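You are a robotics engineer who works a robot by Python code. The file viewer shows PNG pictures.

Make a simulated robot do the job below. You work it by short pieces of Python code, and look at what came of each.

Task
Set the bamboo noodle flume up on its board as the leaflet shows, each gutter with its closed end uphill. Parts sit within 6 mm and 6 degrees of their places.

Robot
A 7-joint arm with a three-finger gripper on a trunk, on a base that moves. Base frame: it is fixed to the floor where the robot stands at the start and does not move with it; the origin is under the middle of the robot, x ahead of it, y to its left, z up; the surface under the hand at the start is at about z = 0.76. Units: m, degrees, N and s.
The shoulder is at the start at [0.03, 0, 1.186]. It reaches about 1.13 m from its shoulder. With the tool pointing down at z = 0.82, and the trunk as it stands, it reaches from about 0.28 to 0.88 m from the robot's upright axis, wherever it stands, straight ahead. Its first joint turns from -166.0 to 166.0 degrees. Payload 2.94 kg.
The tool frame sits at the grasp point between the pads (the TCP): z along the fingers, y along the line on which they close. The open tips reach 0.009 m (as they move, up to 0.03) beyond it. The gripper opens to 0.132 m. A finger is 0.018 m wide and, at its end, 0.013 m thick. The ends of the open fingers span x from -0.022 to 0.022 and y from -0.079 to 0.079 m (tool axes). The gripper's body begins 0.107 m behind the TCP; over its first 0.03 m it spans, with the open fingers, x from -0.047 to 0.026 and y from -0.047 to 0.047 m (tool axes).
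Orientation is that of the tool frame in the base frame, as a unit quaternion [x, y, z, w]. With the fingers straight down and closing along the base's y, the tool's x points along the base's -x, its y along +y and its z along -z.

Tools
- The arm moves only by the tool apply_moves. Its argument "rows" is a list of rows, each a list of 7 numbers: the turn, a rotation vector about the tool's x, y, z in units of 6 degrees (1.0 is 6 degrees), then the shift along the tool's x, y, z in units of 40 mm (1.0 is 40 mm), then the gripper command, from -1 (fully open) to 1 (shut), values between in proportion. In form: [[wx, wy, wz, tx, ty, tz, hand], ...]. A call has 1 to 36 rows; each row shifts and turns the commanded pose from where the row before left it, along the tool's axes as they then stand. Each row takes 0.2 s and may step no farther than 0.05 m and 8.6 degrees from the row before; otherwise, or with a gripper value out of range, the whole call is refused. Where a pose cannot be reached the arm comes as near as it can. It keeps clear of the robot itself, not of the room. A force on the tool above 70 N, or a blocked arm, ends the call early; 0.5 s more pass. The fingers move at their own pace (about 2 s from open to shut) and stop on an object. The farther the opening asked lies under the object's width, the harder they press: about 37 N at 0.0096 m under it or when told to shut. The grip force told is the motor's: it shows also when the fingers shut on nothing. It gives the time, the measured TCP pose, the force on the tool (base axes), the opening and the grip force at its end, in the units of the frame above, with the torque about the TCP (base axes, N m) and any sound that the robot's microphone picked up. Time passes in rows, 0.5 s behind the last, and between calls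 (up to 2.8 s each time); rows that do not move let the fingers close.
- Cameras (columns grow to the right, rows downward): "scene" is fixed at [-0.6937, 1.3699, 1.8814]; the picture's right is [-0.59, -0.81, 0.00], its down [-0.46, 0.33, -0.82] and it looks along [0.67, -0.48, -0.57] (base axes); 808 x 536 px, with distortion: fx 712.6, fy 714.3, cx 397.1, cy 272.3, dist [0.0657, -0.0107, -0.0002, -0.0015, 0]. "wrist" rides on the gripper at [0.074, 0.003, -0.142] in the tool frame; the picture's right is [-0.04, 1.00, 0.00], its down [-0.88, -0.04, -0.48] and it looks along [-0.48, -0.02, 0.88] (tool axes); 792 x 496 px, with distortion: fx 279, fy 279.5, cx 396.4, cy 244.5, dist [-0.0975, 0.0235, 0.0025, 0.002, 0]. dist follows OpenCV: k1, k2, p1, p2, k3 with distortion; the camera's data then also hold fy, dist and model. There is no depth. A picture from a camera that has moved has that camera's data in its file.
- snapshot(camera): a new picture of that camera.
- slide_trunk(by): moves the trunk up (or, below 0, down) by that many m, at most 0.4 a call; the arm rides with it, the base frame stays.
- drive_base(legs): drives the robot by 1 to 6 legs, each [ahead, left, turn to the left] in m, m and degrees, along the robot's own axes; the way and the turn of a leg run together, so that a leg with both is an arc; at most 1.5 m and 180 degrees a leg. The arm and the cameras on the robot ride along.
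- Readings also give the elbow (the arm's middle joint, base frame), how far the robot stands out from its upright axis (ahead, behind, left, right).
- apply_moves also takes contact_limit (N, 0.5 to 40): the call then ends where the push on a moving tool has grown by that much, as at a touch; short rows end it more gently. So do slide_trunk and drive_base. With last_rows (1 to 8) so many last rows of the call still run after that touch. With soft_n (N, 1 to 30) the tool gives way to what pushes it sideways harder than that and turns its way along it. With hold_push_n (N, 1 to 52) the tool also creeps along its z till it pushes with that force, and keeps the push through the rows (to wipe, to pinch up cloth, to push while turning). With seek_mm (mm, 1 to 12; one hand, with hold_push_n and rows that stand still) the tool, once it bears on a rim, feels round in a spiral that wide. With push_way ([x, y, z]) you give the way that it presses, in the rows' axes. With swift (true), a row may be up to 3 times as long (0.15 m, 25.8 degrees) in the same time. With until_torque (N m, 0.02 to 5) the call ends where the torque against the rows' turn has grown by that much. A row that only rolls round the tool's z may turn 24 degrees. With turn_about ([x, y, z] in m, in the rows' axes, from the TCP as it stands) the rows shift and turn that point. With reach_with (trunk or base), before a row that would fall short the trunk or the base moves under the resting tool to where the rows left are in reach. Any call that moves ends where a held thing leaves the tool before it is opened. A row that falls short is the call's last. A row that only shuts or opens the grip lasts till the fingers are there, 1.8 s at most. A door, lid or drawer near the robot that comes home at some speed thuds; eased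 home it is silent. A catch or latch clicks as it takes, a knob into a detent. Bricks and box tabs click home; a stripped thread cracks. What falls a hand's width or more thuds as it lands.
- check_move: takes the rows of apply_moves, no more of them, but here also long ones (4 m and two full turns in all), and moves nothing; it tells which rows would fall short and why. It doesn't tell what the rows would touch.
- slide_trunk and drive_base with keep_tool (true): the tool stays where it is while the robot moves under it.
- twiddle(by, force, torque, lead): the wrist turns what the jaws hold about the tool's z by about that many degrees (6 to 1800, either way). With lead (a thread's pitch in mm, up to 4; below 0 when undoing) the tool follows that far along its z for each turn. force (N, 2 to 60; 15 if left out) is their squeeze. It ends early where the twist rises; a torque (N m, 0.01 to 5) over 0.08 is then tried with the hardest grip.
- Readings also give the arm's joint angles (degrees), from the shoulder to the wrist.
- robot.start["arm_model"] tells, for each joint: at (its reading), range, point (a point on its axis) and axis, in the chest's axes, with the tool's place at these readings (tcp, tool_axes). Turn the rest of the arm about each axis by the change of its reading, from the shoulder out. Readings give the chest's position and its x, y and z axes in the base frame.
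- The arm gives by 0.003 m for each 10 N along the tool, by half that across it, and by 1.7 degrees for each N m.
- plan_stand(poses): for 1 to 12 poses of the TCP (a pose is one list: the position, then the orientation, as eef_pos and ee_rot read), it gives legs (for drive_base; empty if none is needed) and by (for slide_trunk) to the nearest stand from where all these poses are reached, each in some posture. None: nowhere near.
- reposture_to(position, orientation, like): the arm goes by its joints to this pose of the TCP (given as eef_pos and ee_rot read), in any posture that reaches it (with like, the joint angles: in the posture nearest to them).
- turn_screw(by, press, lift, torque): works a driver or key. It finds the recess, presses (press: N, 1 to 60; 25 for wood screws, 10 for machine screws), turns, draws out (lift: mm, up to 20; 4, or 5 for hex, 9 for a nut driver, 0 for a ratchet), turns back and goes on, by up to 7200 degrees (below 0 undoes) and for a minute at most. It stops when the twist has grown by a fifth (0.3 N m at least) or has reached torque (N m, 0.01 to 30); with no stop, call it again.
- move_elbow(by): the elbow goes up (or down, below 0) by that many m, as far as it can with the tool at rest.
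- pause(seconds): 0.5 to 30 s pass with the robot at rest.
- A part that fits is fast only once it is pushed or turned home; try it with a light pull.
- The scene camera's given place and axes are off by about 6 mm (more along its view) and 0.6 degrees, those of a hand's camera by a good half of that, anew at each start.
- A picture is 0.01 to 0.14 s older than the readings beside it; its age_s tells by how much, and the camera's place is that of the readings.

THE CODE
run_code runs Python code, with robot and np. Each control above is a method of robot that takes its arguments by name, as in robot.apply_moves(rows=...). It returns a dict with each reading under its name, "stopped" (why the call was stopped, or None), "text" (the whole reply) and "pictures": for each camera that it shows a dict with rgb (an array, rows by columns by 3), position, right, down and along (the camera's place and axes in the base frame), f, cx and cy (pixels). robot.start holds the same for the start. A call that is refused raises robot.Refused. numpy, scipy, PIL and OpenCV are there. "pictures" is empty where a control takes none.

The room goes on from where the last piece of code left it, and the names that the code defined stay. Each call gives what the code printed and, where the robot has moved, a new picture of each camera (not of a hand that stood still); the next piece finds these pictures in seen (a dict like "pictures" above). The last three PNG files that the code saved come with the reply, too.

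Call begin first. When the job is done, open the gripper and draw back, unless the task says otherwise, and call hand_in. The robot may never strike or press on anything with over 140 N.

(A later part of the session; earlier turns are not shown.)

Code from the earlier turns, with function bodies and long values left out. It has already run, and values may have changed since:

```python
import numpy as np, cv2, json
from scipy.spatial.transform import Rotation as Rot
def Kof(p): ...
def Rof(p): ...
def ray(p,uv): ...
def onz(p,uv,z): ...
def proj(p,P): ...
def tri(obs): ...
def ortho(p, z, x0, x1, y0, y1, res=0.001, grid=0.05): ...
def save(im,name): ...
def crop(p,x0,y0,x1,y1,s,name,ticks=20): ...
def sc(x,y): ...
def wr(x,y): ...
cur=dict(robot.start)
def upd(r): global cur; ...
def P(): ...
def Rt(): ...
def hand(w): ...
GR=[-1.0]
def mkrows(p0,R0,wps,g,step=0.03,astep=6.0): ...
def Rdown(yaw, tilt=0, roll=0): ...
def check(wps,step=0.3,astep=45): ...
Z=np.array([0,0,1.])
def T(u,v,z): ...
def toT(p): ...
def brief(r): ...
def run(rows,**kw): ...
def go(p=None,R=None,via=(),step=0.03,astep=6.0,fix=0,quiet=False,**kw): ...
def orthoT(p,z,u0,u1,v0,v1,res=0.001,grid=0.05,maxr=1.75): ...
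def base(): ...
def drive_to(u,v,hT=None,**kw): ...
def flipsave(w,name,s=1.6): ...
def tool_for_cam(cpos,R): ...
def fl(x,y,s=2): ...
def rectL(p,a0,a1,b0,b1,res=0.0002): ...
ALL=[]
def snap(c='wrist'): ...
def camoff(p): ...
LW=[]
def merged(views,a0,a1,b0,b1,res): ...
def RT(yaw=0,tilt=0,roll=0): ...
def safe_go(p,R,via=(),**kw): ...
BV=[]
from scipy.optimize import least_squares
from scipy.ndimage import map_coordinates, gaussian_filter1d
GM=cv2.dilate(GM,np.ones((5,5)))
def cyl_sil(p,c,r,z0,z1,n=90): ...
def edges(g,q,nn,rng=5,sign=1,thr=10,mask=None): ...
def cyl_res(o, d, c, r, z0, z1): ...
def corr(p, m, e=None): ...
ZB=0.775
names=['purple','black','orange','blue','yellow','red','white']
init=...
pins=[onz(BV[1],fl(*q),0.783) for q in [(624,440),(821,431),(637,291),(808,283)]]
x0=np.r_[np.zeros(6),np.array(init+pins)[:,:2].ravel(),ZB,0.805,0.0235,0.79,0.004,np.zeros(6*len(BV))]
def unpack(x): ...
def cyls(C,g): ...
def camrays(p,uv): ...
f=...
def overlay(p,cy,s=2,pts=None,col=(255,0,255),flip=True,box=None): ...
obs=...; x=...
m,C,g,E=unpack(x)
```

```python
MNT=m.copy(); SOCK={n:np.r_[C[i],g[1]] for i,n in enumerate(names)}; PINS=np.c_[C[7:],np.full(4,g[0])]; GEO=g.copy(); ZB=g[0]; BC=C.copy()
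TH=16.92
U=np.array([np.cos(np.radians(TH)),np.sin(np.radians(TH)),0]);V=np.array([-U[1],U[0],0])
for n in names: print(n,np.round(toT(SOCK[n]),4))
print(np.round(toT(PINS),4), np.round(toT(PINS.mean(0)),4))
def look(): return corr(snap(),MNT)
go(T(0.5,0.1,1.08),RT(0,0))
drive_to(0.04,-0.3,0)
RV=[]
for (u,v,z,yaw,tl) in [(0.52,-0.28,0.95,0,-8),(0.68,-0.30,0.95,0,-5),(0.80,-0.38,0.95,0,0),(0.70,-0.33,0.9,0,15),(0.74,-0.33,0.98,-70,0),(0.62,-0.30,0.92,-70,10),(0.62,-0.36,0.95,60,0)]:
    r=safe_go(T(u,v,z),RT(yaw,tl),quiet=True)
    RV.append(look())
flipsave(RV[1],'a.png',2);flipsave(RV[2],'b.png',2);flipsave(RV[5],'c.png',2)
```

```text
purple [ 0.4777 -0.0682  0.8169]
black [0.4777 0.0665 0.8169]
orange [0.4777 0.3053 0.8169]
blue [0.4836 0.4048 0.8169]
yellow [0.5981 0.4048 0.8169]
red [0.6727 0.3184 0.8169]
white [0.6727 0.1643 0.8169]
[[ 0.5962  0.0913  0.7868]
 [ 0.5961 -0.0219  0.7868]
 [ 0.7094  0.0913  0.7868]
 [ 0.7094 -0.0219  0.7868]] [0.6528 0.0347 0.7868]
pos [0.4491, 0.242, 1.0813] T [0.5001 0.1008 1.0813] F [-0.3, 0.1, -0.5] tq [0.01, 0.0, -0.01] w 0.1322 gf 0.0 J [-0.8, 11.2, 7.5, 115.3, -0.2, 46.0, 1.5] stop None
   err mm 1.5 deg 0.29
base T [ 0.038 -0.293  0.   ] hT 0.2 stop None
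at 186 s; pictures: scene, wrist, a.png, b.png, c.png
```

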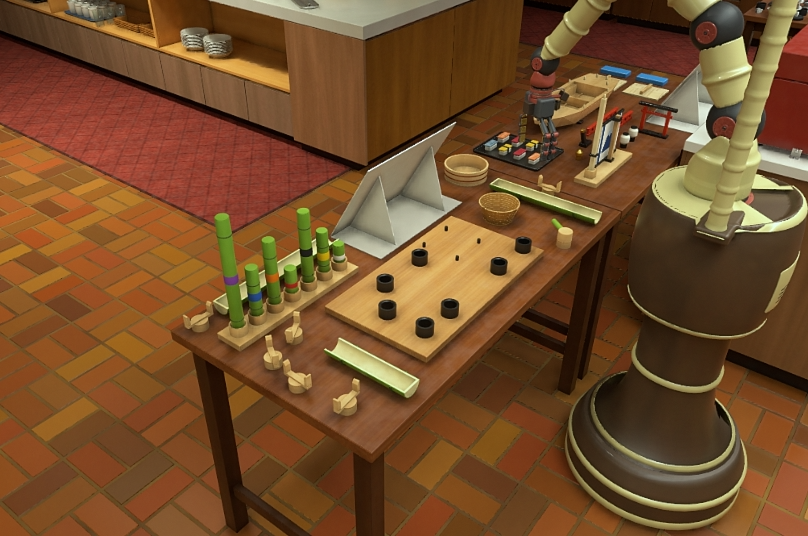

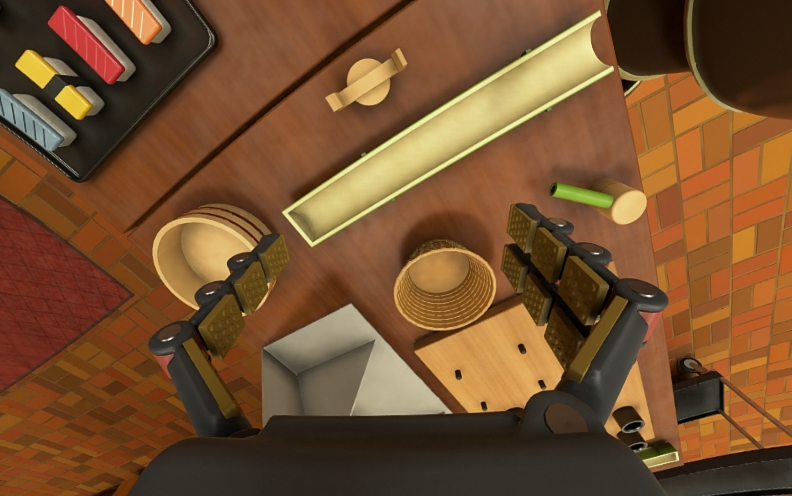

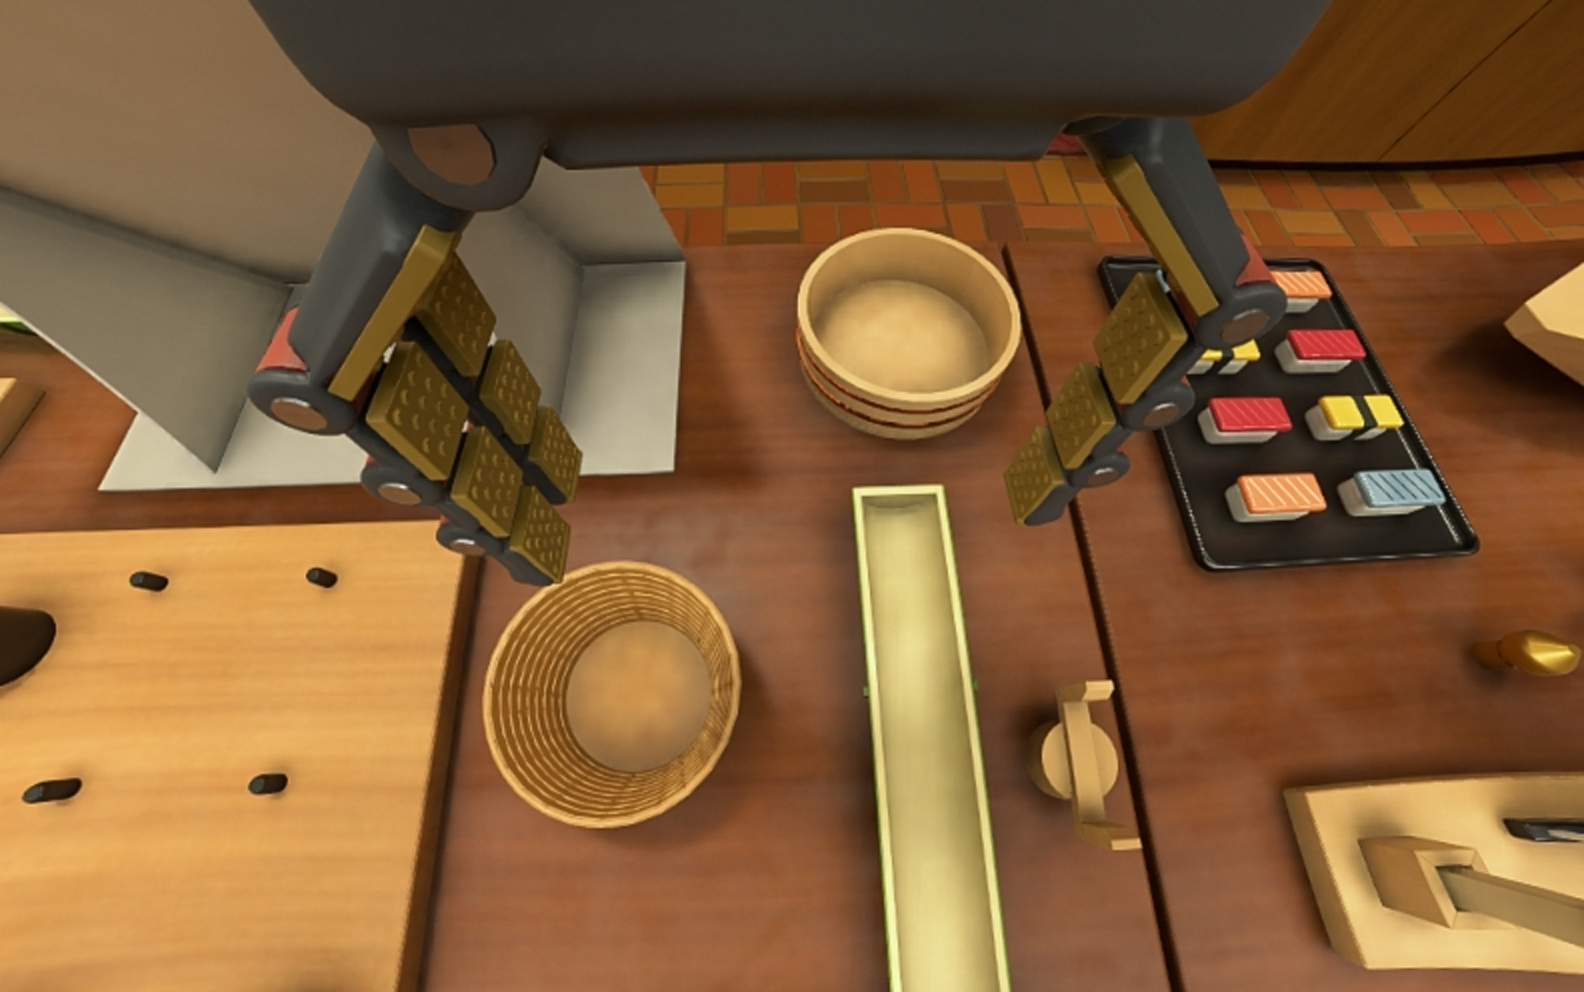

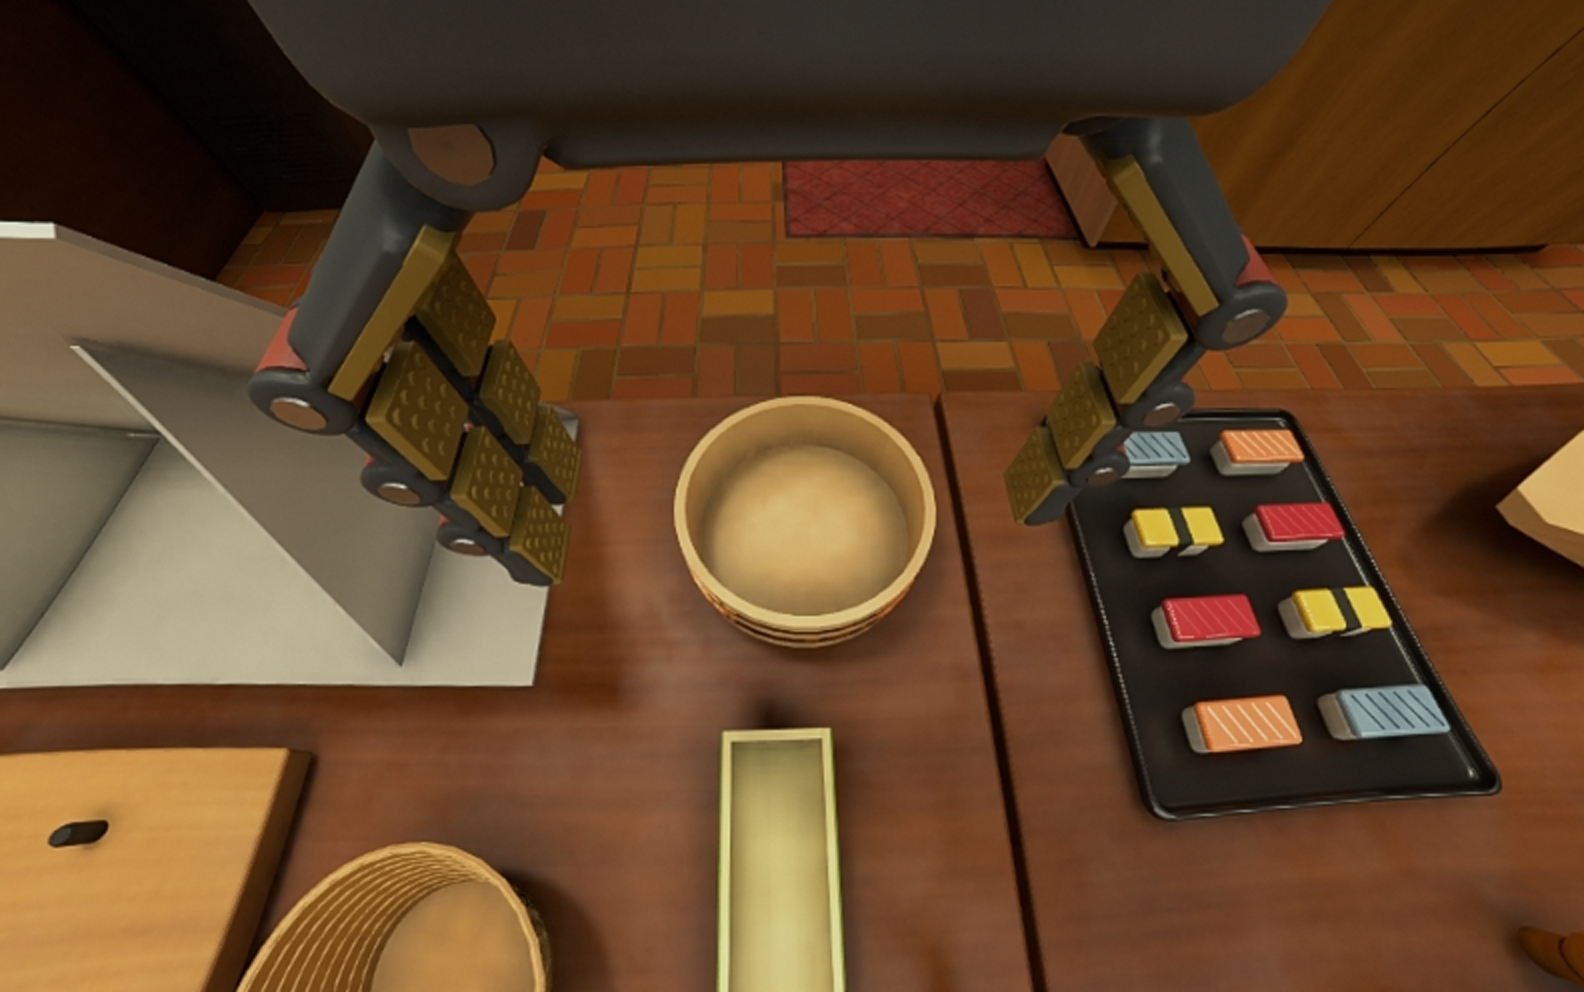

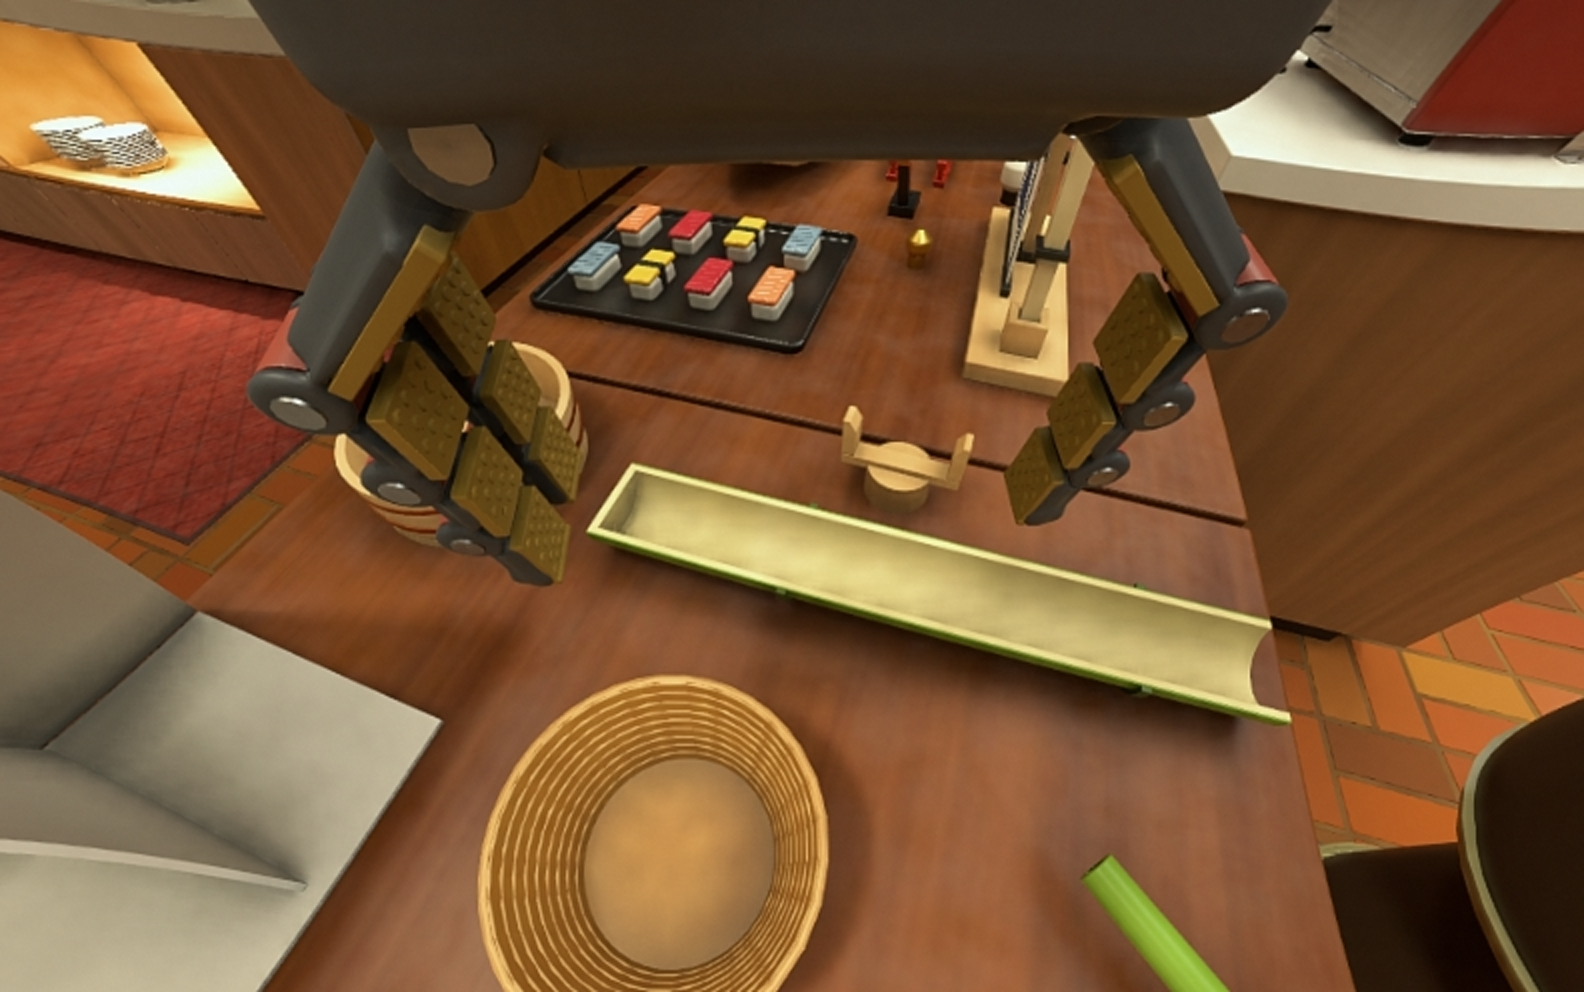

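```python
_th=np.linspace(0,2*np.pi,120,endpoint=False)
def ring(u,v,r,z): return np.outer(u+r*np.cos(_th),U)+np.outer(v+r*np.sin(_th),V)+z*Z
def frust(u,v,r0,z0,r1,z1): return np.vstack([ring(u,v,r0,z0),ring(u,v,r1,z1)])
def hull_sil(p,pts,st=2.0):
    uv=proj(p,pts)
    if uv.min()<-300 or uv.max()>1100: return None
    h=cv2.convexHull(uv.astype(np.float32))[:,0,:].astype(float)
    h=np.vstack([h,h[:1]]); s=np.r_[0,np.cumsum(np.linalg.norm(np.diff(h,axis=0),axis=1))]
    t=np.arange(0,s[-1],st)
    q=np.c_[np.interp(t,s,h[:,0]),np.interp(t,s,h[:,1])]
    d=np.roll(q,-1,0)-np.roll(q,1,0); nn=np.c_[d[:,1],-d[:,0]]; nn/=np.linalg.norm(nn,axis=1,keepdims=True)+1e-9
    if np.mean(np.sum(nn*(q-q.mean(0)),1))<0: nn=-nn
    return q,nn
def chan(p,c):
    a=p['rgb'].astype(np.float32)
    return {'r':a[...,0],'g':a[...,1],'b':a[...,2],'gr':a[...,1]-a[...,0],'y':a.mean(2)}[c]
def fit_convex(views,fn,x0,free=None,ch='g',sign=-1,rngs=(6,4,3,2),thr=6,masks=None,quiet=False):
    # fn(x) -> list of 3D point sets (each convex outline); sign -1: object brighter than the ground
    x=np.array(x0,float); free=list(range(len(x))) if free is None else list(free)
    for rng in rngs:
        obs=[];M=fn(x)
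        for k,p in enumerate(views):
            G=chan(p,ch)
            mk=(GM if p.get('w',0)>0.125 else None) if masks is None else masks[k]
            for i,pts in enumerate(M):
                s=hull_sil(p,pts)
                if s is None: continue
                e,idx=edges(G,*s,rng=rng,sign=sign[i] if isinstance(sign,(list,tuple)) else sign,thr=thr,mask=mk)
                if len(e)>4: obs.append((k,i,e,s[1][idx]))
        def f(y):
            xx=x.copy();xx[free]=y;M=fn(xx)
            return np.concatenate([(proj(views[k],M[i])@n.T).max(0)-(e*n).sum(1) for k,i,e,n in obs])
        sol=least_squares(f,x[free],loss='cauchy',f_scale=0.6,x_scale=0.001,diff_step=None,max_nfev=30); x[free]=sol.x
    if not quiet: print(np.round(x,4),'n',len(sol.fun),'med px %.2f'%np.median(np.abs(sol.fun)))
    return x
def over(p,sets,s=2,box=None,flip=True,pts=None,pad=25):
    if box=='auto':
        uv=proj(p,np.vstack(list(sets)+([pts] if pts is not None else [])));H,W=p['rgb'].shape[:2]
        box=[int(max(0,uv[:,0].min()-pad)),int(max(0,uv[:,1].min()-pad)),int(min(W,uv[:,0].max()+pad)),int(min(H,uv[:,1].max()+pad))]
    if box is None: box=[0,0,p['rgb'].shape[1],p['rgb'].shape[0]]
    if box[2]-box[0]<5 or box[3]-box[1]<5: return np.zeros((10,10,3),np.uint8)
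    im=cv2.resize(p['rgb'][box[1]:box[3],box[0]:box[2]],None,fx=s,fy=s,interpolation=cv2.INTER_CUBIC)
    o=np.array(box[:2])
    for c in sets:
        r=hull_sil(p,c,max(1.0,5/s))
        if r is None: continue
        for q in r[0]: cv2.circle(im,tuple(np.round((q-o+0.5)*s-0.5).astype(int).tolist()),1,(255,0,255),-1)
    if pts is not None:
        for q in proj(p,pts):
            if abs(q).max()<3000: cv2.circle(im,tuple(np.round((q-o+0.5)*s-0.5).astype(int).tolist()),2 if len(pts)<30 else 1,(0,255,255),-1)
    return np.ascontiguousarray(im[::-1,::-1]) if flip else im
def tile(ims,W=1600):
    rows=[];row=[];w=0
    for im in ims:
        if w+im.shape[1]>W and row: rows.append(row);row=[];w=0
        row.append(im);w+=im.shape[1]+4
    rows.append(row)
    H=sum(max(i.shape[0] for i in r)+4 for r in rows); W=max(sum(i.shape[1]+4 for i in r) for r in rows)
    out=np.zeros((H,W,3),np.uint8);y=0
    for r in rows:
        x=0
        for i in r: out[y:y+i.shape[0],x:x+i.shape[1]]=i;x+=i.shape[1]+4
        y+=max(i.shape[0] for i in r)+4
    return out
ZT=0.767
a=toT(tri([(RV[1],fl(909,312)),(RV[2],fl(805,507))])[0]);print(a)
tubf=lambda x:[frust(x[0],x[1],x[2],x[3],x[4],x[5]),ring(x[0],x[1],x[4],x[5])]
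tub=fit_convex(RV[1:5]+RV[6:],tubf,[a[0],a[1],0.072,ZT,0.074,a[2]],rngs=(10,6,4,3,2))
b=toT(onz(RV[1],fl(612,690),0.83));print(b)
basf=lambda x:[frust(x[0],x[1],x[2],x[3],x[4],x[5])]
bas=fit_convex([RV[0],RV[1],RV[3],RV[5],RV[6]],basf,[b[0],b[1],0.043,ZT,0.064,0.83],rngs=(10,6,4,3,2))
save(tile([over(p,tubf(tub),2,'auto') for p in RV[1:5]+RV[6:]]+[over(p,basf(bas),2,'auto') for p in [RV[0],RV[1],RV[3],RV[5],RV[6]]]),'a.png')
```

```text
[ 0.87031335 -0.38860302  0.81754071]
[ 0.8789 -0.3895  0.0597  0.7418  0.0762  0.811 ] n 1435 med px 0.55
[ 0.64002581 -0.21578239  0.83      ]
[ 0.6419 -0.2114  0.0622  0.8193  0.0631  0.8214] n 924 med px 0.51
at 186 s; pictures: a.png
```

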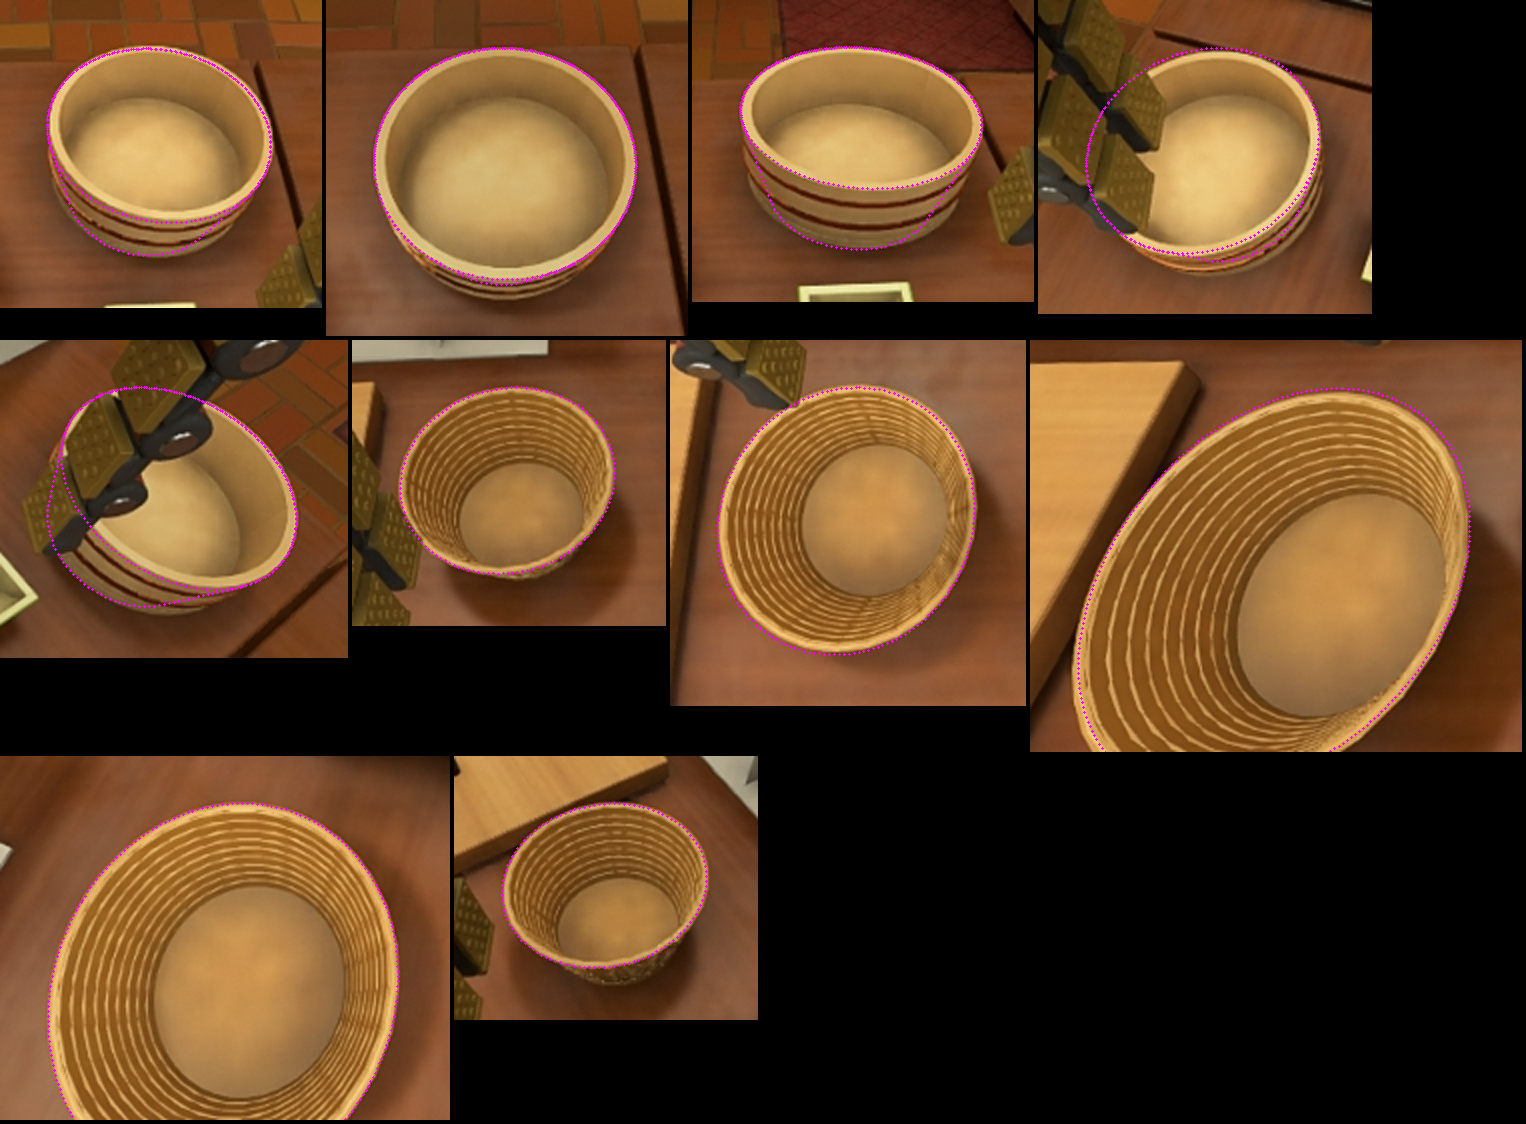

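```python
tubf=lambda x:[ring(x[0],x[1],x[2],x[3]),ring(x[0],x[1],x[4],x[3])]
tub=fit_convex(RV[1:5]+RV[6:],tubf,[0.872,-0.389,0.074,0.816,0.067],sign=[-1,1],rngs=(4,3,2,2))
basf=lambda x:[ring(x[0],x[1],x[2],x[3]),ring(x[0],x[1],x[4],x[5])]
bas=fit_convex([RV[0],RV[1],RV[3],RV[5],RV[6]],basf,[0.642,-0.2114,0.063,0.8214,0.040,0.77],rngs=(5,4,3,2))
save(tile([over(p,tubf(tub),2,'auto') for p in RV[1:5]+RV[6:]]+[over(p,basf(bas),2,'auto') for p in [RV[0],RV[1],RV[3],RV[5],RV[6]]]),'a.png')
def grip(w,extra=1,**kw):
    GR[0]=hand(w) if w>0 else 1.0
    return run([[0,0,0,0,0,0,GR[0]]]*(1+extra),**kw)
# look at the fingers from the scene camera, closing line across its view
safe_go(T(0.50,0.10,0.90),RT(-53,0),via=[(T(0.55,-0.2,0.98),RT(0,0))],quiet=True)
FV={};ims=[]
for wd in (0.132,0.09,0.06,0.03,0.0):
    r=grip(wd,2); s=snap('scene'); w=look(); FV[wd]=(s,w); print(wd,r['grip_width'],r['grasp_force'],r['t'])
    c=proj(s,P())[0].astype(int)
    ims.append(over(s,[],5,[c[0]-45,c[1]-60,c[0]+45,c[1]+25],flip=False,pts=np.array([P(),P()+[0,0,-0.03]])))
save(tile(ims,1400),'b.png')
save(tile([over(FV[k][1],[],1,None,pts=np.array([P()])) for k in (0.09,0.06,0.03,0.0)]),'c.png')
```

```text
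[ 0.879  -0.3894  0.0763  0.8108  0.0698] n 1347 med px 0.58
[ 0.6421 -0.2115  0.0632  0.8211  0.0419  0.7675] n 1392 med px 0.48
pos [0.4514, 0.2423, 0.9019] T [0.5024 0.1004 0.9019] F [0.3, 0.7, 0.5] tq [0.03, 0.0, 0.01] w 0.1322 gf 0.0 J [-41.9, 31.8, 17.9, 96.0, 0.6, 34.1, 94.9] stop None
   err mm 3.1 deg 0.46
0.132 0.1322 0.1 192.7
0.09 0.0895 0.1 194.3
0.06 0.0594 0.0 195.7
0.03 0.0291 0.2 197.1
0.0 0.0 29.8 198.5
at 199 s; pictures: scene, wrist, a.png, b.png, c.png
```

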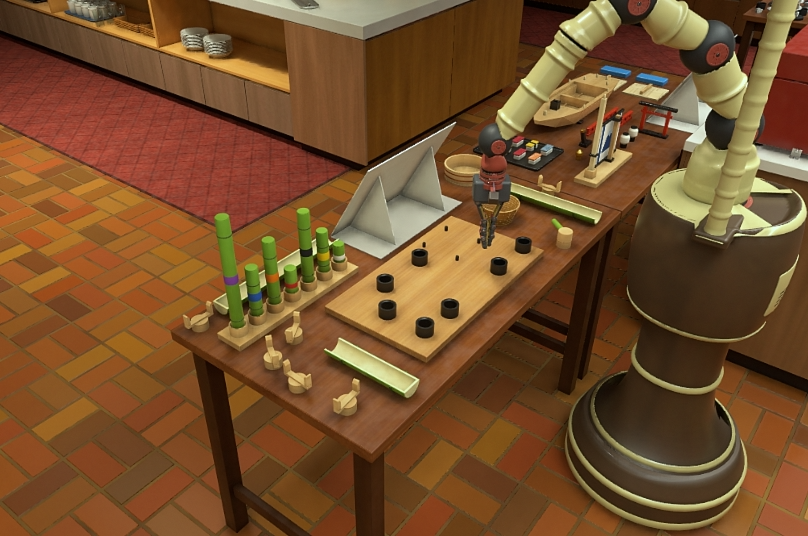

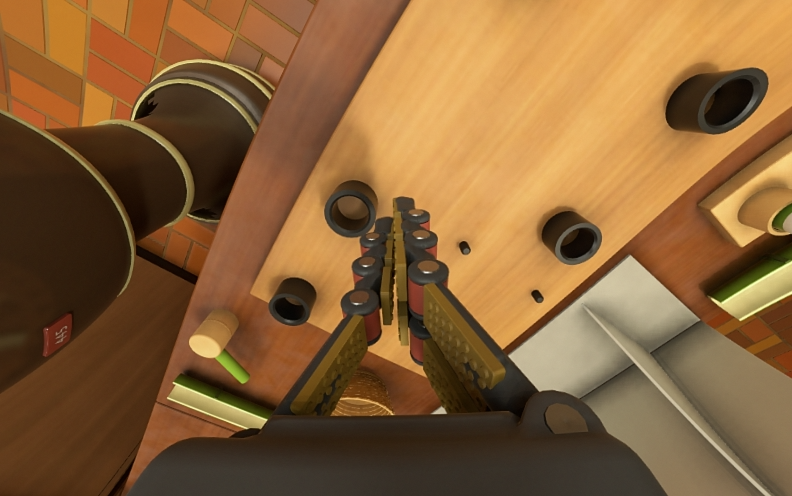

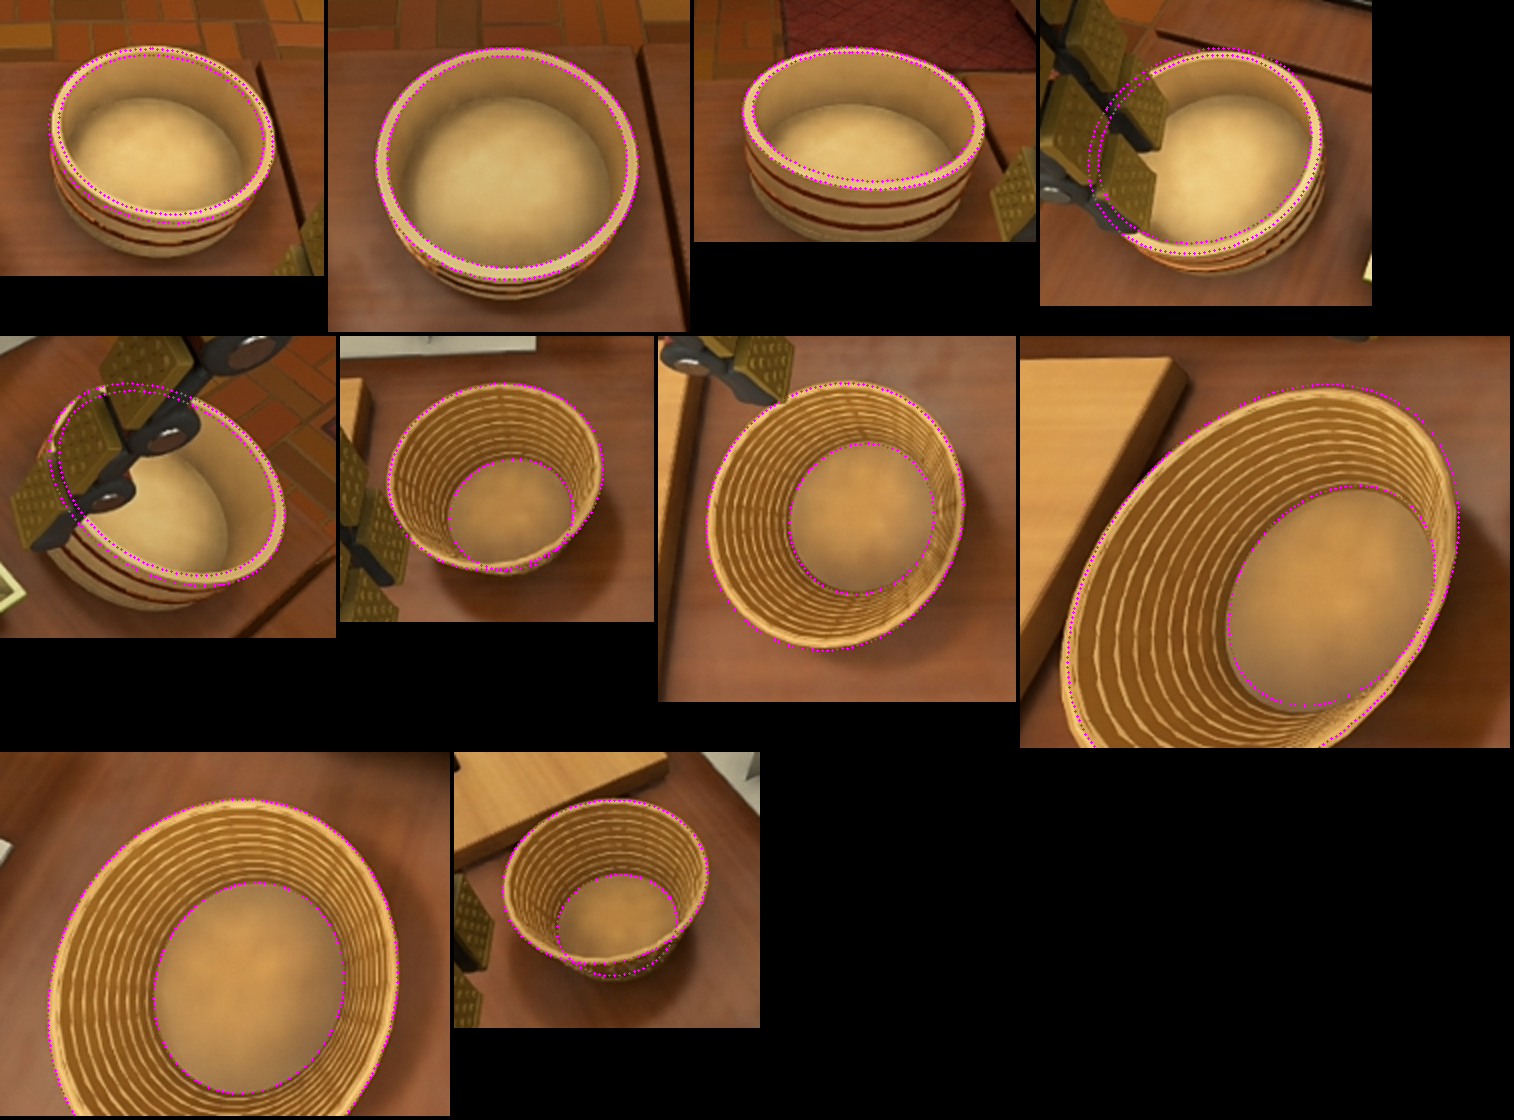

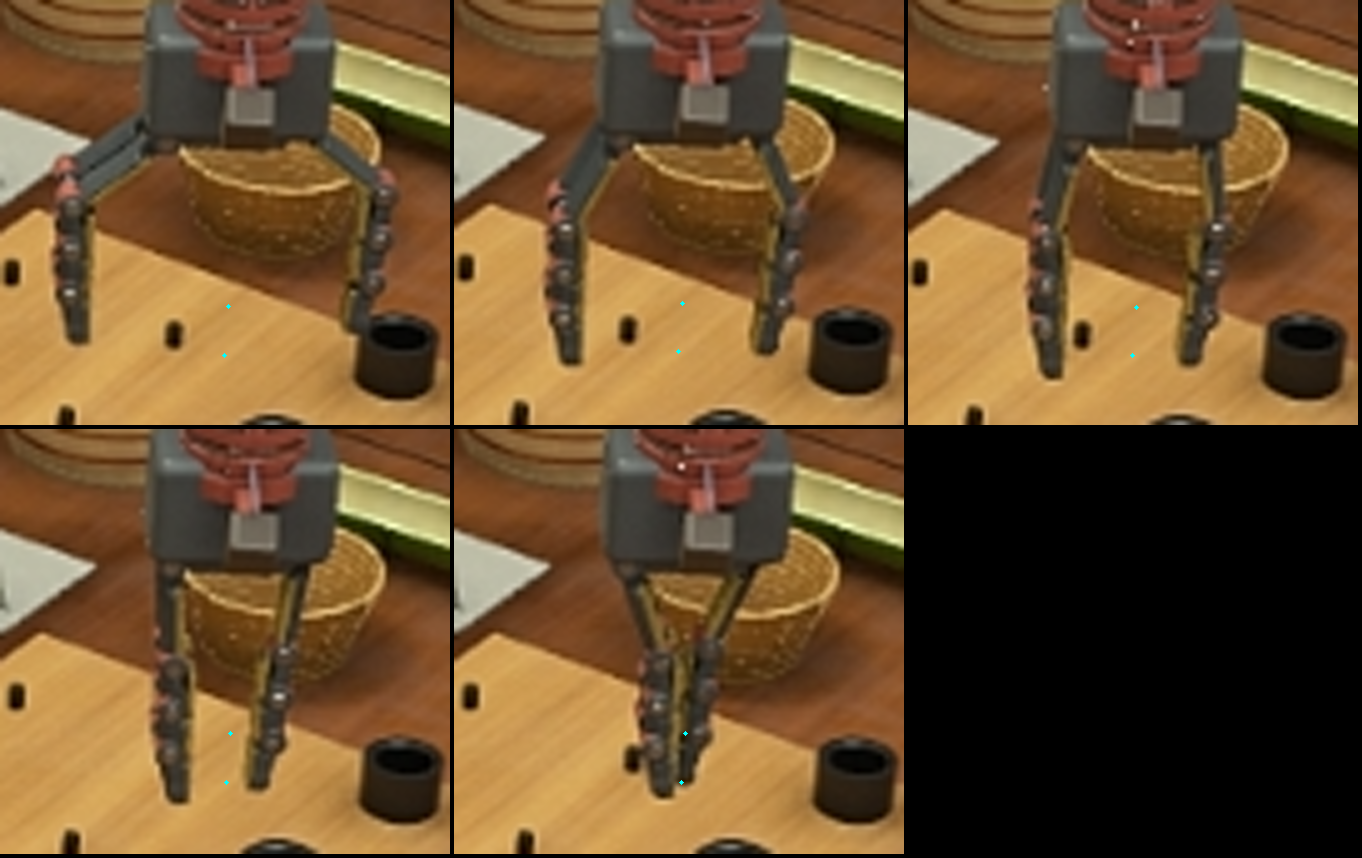

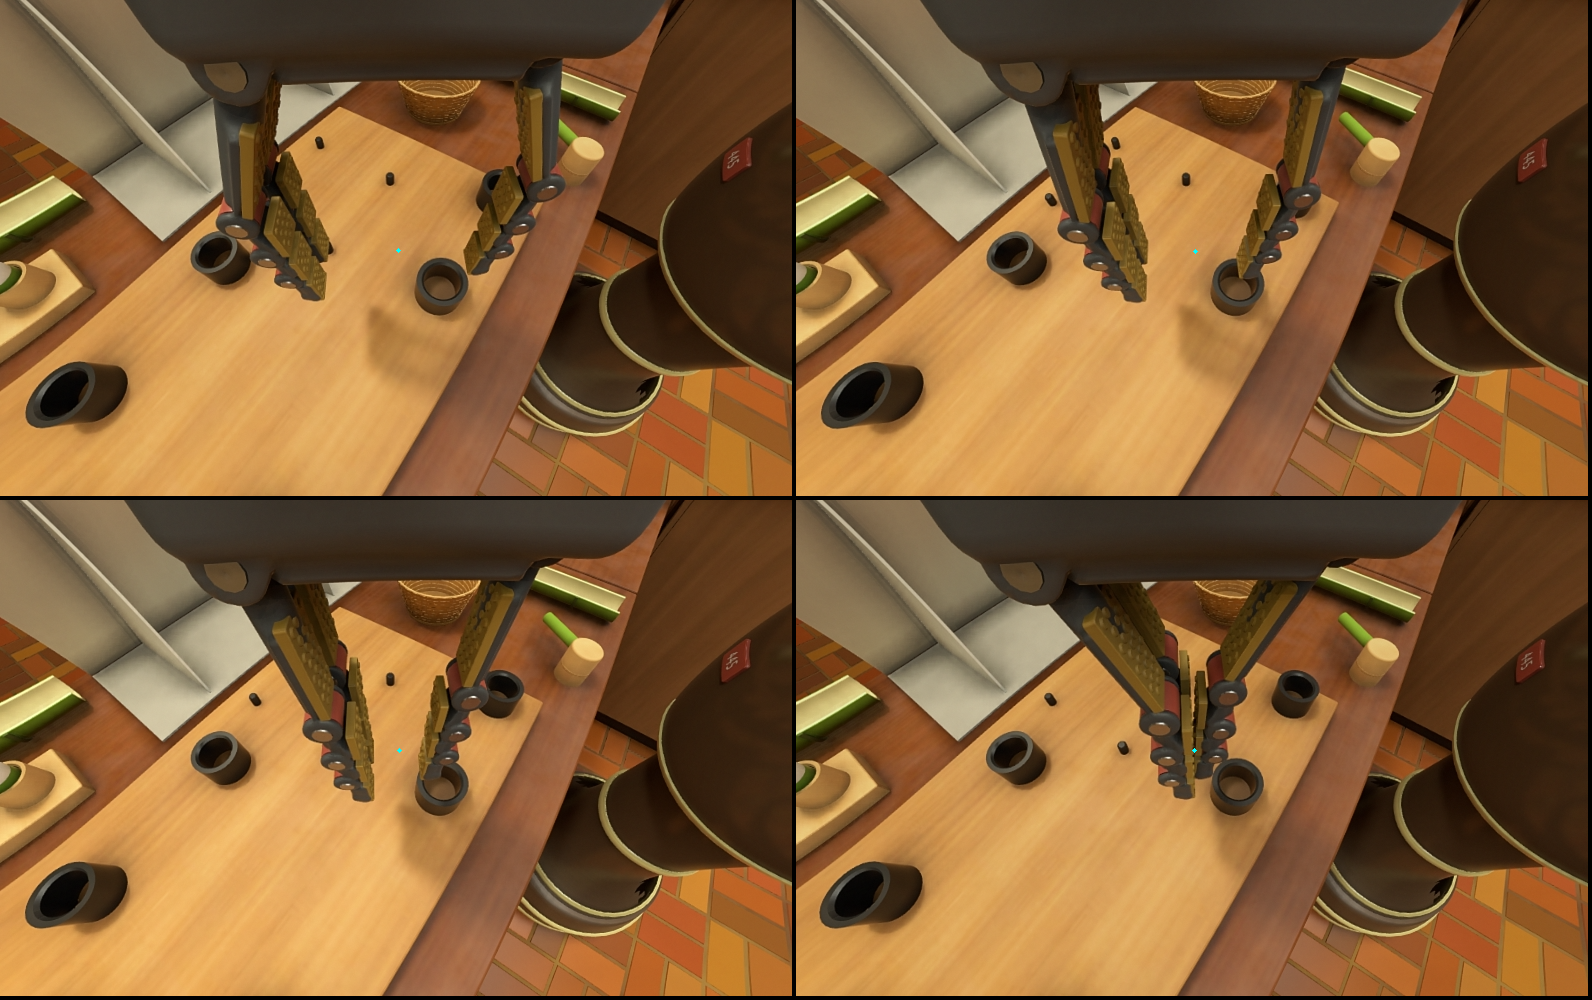

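```python
def board_cyls(skip=()):
    return [c for i,c in enumerate(cyls(BC,GEO)) if i not in skip]
def localize(p,skip=(),mask=None,rngs=(6,4,2.5,2),quiet=False,sr=0.003):
    e=np.zeros(6);gr=p['rgb'][...,0].astype(np.float32);cy=board_cyls(skip)
    if mask is None and p.get('w',0)>0.125: mask=GM
    for rng in rngs:
        q=corr(p,np.zeros(6),e);obs=[]
        for c in cy:
            s=cyl_sil(q,*c)
            if s is None: continue
            ed,_=edges(gr,*s,rng=rng,thr=14,mask=mask)
            if len(ed)>5: obs.append((c,camrays(p,ed)))
        if not obs: print('no board edges'); return p
        def f(e):
            q=corr(p,np.zeros(6),e);o=q['position']
            return np.r_[np.concatenate([cyl_res(o,d@Rof(q),*c)/np.linalg.norm(o-np.r_[c[0],0.79])*279 for c,d in obs]),e/np.array([0.003]*3+[sr]*3)]
        sol=least_squares(f,e,loss='cauchy',f_scale=0.5,x_scale=0.001);e=sol.x
    q=corr(p,np.zeros(6),e)
    Rq=Rot.from_quat(p['q']); arm=Rq.apply(-CAMT)
    q['tcp']=q['position']+Rot.from_rotvec(e[3:]).apply(arm)
    if not quiet: print('loc: cam shift T mm',np.round(toT(e[:3])*1000,1),'rot T deg',np.round(toT(np.degrees(e[3:])),2),'tcp-eef',np.round(toT(q['tcp']-p['eef'])*1000,1),'n',len(sol.fun),'med %.2f'%np.median(np.abs(sol.fun)))
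    return q
CAMT=np.mean([Rot.from_quat(p['q']).inv().apply(corr(p,MNT)['position']-p['eef']) for p in BV+LW+ALL[-12:]],0);print(CAMT)
for k in FV: localize(FV[k][1])
for p in RV: localize(p)
```

```text
[ 0.07855574  0.0043456  -0.14440826]
loc: cam shift T mm [-0.8 -1.  -0.2] rot T deg [ 0.13 -0.04 -0.01] tcp-eef [ 1.1  0.5 -1.4] n 356 med 0.06
loc: cam shift T mm [-0.6 -1.2 -0.7] rot T deg [ 0.05 -0.03  0.02] tcp-eef [ 1.   0.2 -1.3] n 406 med 0.06
loc: cam shift T mm [-0.6 -1.1 -0.7] rot T deg [ 0.04 -0.01  0.02] tcp-eef [ 1.1  0.2 -1.3] n 393 med 0.06
loc: cam shift T mm [-0.7 -0.7  1.1] rot T deg [0.04 0.   0.09] tcp-eef [ 0.7 -0.7  0.1] n 407 med 0.06
loc: cam shift T mm [-0.6 -0.8  1.2] rot T deg [0.04 0.01 0.1 ] tcp-eef [ 0.8 -0.7  0.1] n 436 med 0.06
loc: cam shift T mm [ 0.3  0.1 -0.2] rot T deg [-0.27 -0.03  0.  ] tcp-eef [ 0.4 -0.1 -1. ] n 291 med 0.06
loc: cam shift T mm [-0.8  0.2 -0.4] rot T deg [-0.    0.04  0.01] tcp-eef [ 1. -0. -0.] n 145 med 0.06
loc: cam shift T mm [-0.4 -0.  -0.2] rot T deg [-0.01  0.01  0.01] tcp-eef [ 0.2  0.7 -0.2] n 42 med 0.07
loc: cam shift T mm [ 2.2 -0.8 -0.4] rot T deg [-0.01 -0.   -0.01] tcp-eef [ 2.1  0.  -0.1] n 37 med 0.07
no board edges
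no board edges
loc: cam shift T mm [ 1.1 -1.  -1.1] rot T deg [ 0.12  0.32 -0.01] tcp-eef [ 2.3 -1.5  0. ] n 91 med 0.13
at 199 s; pictures: none, as the robot has not moved
```

```python
grip(0.03,1)
go(T(0.54,0.18,0.835),RT(-53,0))
r=go(T(0.54,0.18,0.80),RT(-53,0),step=0.003,contact_limit=3)
print(r['text'])
w=look(); q=localize(w)
print(toT(q['tcp']))
go(P()+[0,0,0.1],RT(-53,0))
```

```text
pos [0.4639, 0.329, 0.8338] T [0.5396 0.1797 0.8338] F [0.1, 0.2, 1.1] tq [0.0, -0.02, 0.02] w 0.03 gf 0.0 J [-45.0, 46.2, 15.8, 80.7, -0.6, 37.1, 98.5] stop None
   err mm 1.3 deg 0.60
STOPPED stopped in row 10: the force on the tool changed by as much as was asked; the commanded pose now lies on the row's line, as far along as the tool got
pos [0.4662, 0.3298, 0.8123] T [0.542  0.1798 0.8123] F [0.2, 0.5, 0.5] tq [0.06, -0.05, 0.04] w 0.03 gf 0.5 J [-44.9, 48.3, 16.3, 79.5, 0.3, 35.6, 97.7] stop stopped in row 10: the force on the tool changed by as much as was asked; the commanded pose now lies on the row's line, as far along as the tool got
   err mm 12.5 deg 0.32
t: 203.6
eef_pos: [0.4662, 0.3298, 0.8123]
ee_rot: [0.308, 0.951, -0.001, -0.002]
contact_force: [0.2, 0.5, 0.5]
torque: [0.06, -0.05, 0.04]
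grip_width: 0.03
grasp_force: 0.5
joint angles: [-44.9, 48.3, 16.3, 79.5, 0.3, 35.6, 97.7]
elbow: [0.3327, 0.0793, 1.3946]
joints allow a turn about the tool's z of: [70.0, -270.0]
trunk travel left (down, up): [-0.253, 0.287]
robot x, y, heading: [0.1216, -0.269, 17.1]
stands out: [0.571, 0.302, 0.558, 0.27]
chest position: [0.1253, -0.2634, 1.1878]
chest axes: [[0.9557, 0.2942, -0.0046], [-0.2942, 0.9557, -0.005], [0.003, 0.0061, 1.0]]
stopped in row 10: the force on the tool changed by as much as was asked; the commanded pose now lies on the row's line, as far along as the tool got
loc: cam shift T mm [ 0.7 -0.2 -0.9] rot T deg [0.04 0.05 0.12] tcp-eef [-1.2  0.2 -0. ] n 531 med 0.08
[0.54083586 0.18004228 0.81229305]
pos [0.4644, 0.3287, 0.9135] T [0.54   0.1793 0.9135] F [0.2, -0.3, 0.5] tq [-0.01, 0.02, 0.0] w 0.03 gf 0.1 J [-44.9, 39.6, 14.4, 82.9, 0.2, 42.4, 98.3] stop None
   err mm 2.4 deg 0.38
at 205 s; pictures: scene, wrist
```

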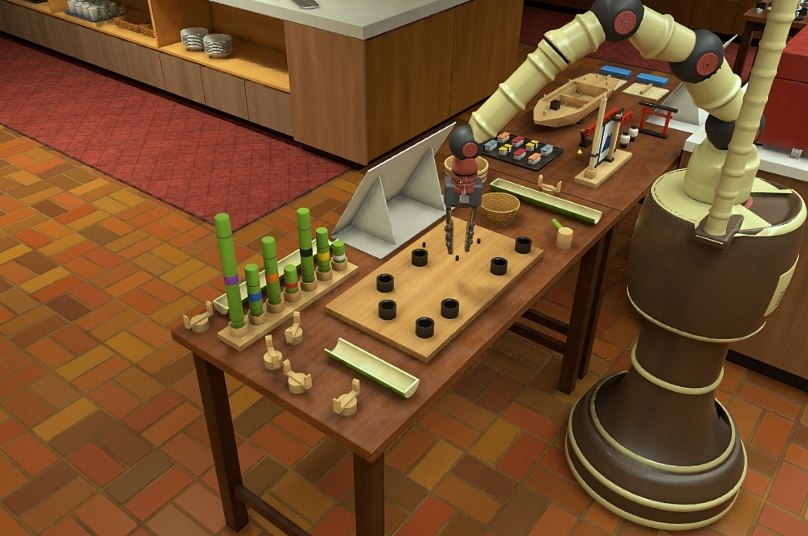

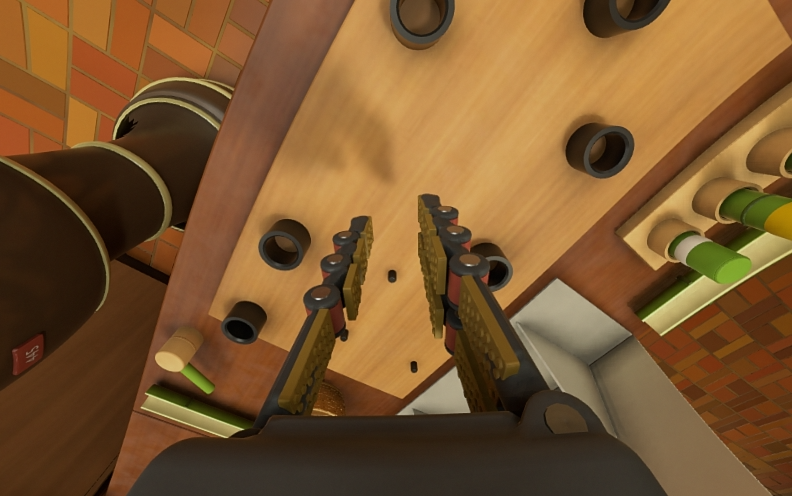

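```python
MNT[:3]+=0.003*np.array([0,-0.478,0.879]); GEO[[0,1,3]]-=0.003; ZB=GEO[0]
for n in SOCK: SOCK[n][2]=GEO[1]
PINS[:,2]=ZB; CAMT=CAMT+[0,0,0.003]
CAMRT=np.mean([Rof(corr(p,MNT))@Rot.from_quat(p['q']).as_matrix() for p in BV+LW+ALL[-14:]],0); u_,_,vt_=np.linalg.svd(CAMRT); CAMRT=u_@vt_
EST={'p':P(),'R':Rt(),'v':1e-6,'vr':0.02}
def measure(r):
    p=np.array(r['eef_pos']);R=Rot.from_quat(r['ee_rot'])
    pic=r.get('pictures',{}).get('wrist')
    if pic is None: return p,R,0.6e-6
    c=corr(pic,MNT); Rc=Rot.from_matrix(Rof(c).T@CAMRT)
    R=Rot.concatenate([R,Rc]).mean()
    return 0.45*p+0.55*(c['position']-R.apply(CAMT)),R,0.3e-6
def upd(r,rows=None):
    global cur
    cur={**cur,**r}
    if 'eef_pos' not in r: return r
    p,R,vm=measure(r)
    if rows is None or r['stopped']:
        EST.update(p=p,R=R,v=vm,vr=0.01); return r
    q=EST['p'].copy();Q=EST['R'];dist=0;ang=0
    for w in rows:
        d=np.array(w[3:6])*0.04;a=np.radians(np.array(w[:3])*6)
        q=q+Q.apply(d);Q=Q*Rot.from_rotvec(a);dist+=np.linalg.norm(d);ang+=np.linalg.norm(a)
    v=EST['v']+(0.0002+0.008*dist+0.002*ang)**2; vr=EST['vr']+(0.04+1.0*dist+0.3*ang)**2
    if np.linalg.norm(p-q)>0.003: v+=1e-5
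    if np.degrees((Q.inv()*R).magnitude())>0.6: vr+=1
    k=v/(v+vm);kr=vr/(vr+0.01)
    EST.update(p=q+k*(p-q),R=Q*Rot.from_rotvec(kr*(Q.inv()*R).as_rotvec()),v=(1-k)*v,vr=(1-kr)*vr)
    return r
def P(): return EST['p'].copy()
def Rt(): return EST['R']
def run(rows,**kw):
    r=None
    for i in range(0,len(rows),36):
        rr=rows[i:i+36]
        r=robot.apply_moves(rows=rr,**kw)
        upd(r,None if any(k in kw for k in ('soft_n','hold_push_n','turn_about')) else rr)
        if r['stopped']: print('STOPPED',r['stopped']); break
        extra=[l for l in r['text'].split('\n') if any(s in l for s in ('short','sound','heard','click','thud','slid','left the'))]
        if extra: print('NOTE',extra)
    return r
def brief(r=None):
    r=cur if r is None else r
    print('T',np.round(toT(P()),4),'F',np.round(toT(r['contact_force']),1),'tq',np.round(toT(r['torque']),2),'w',r['grip_width'],'gf',r['grasp_force'],'J',r['joint angles'])
def tiltT(R=None):
    R=Rt() if R is None else R
    return np.round(np.degrees(toT(R.apply([0,0,-1]))[:2]),2)
r=safe_go(T(0.78,-0.389,0.95),RT(-90),via=[(T(0.56,0.0,0.97),RT(-60)),(T(0.6,-0.389,0.97),RT(-90))]); print(r['pictures'].keys())
grip(0.132,2)
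TV=[look()]
safe_go(T(0.80,-0.44,0.88),RT(-90),fix=1); TV.append(look())
safe_go(T(0.807,-0.389,0.875),RT(-90),fix=1); TV.append(look())
tub2=fit_convex(TV,tubf,[0.879,-0.3894,0.076,0.808,0.0695],sign=[-1,1],rngs=(4,3,2,2))
save(tile([over(p,tubf(tub2),2,'auto') for p in TV]),'a.png')
```

```text
T [ 0.7818 -0.3894  0.9531] F [ 0.2 -0.2  0.6] tq [ 0.01 -0.01 -0.02] w 0.03 gf 0.0 J [7.8, 42.5, 12.8, 72.4, 0.0, 51.7, 82.3]
   err mm 3.6 deg 0.28
dict_keys([])
T [ 0.8006 -0.44    0.8771] F [ 0.1 -1.4 -0.2] tq [-0.    0.02  0.  ] w 0.1318 gf 0.0 J [11.4, 51.8, 13.0, 65.1, 0.0, 49.7, 78.7]
   err mm 3.0 deg 0.08
T [ 0.807  -0.3893  0.8752] F [-0.6 -0.9 -0.3] tq [-0.01  0.01 -0.01] w 0.1318 gf 0.0 J [7.5, 51.6, 13.3, 65.3, -0.3, 49.4, 82.7]
   err mm 0.4 deg 0.19
[ 0.8759 -0.3888  0.0757  0.8086  0.0694] n 425 med px 0.12
at 217 s; pictures: scene, wrist, a.png
```

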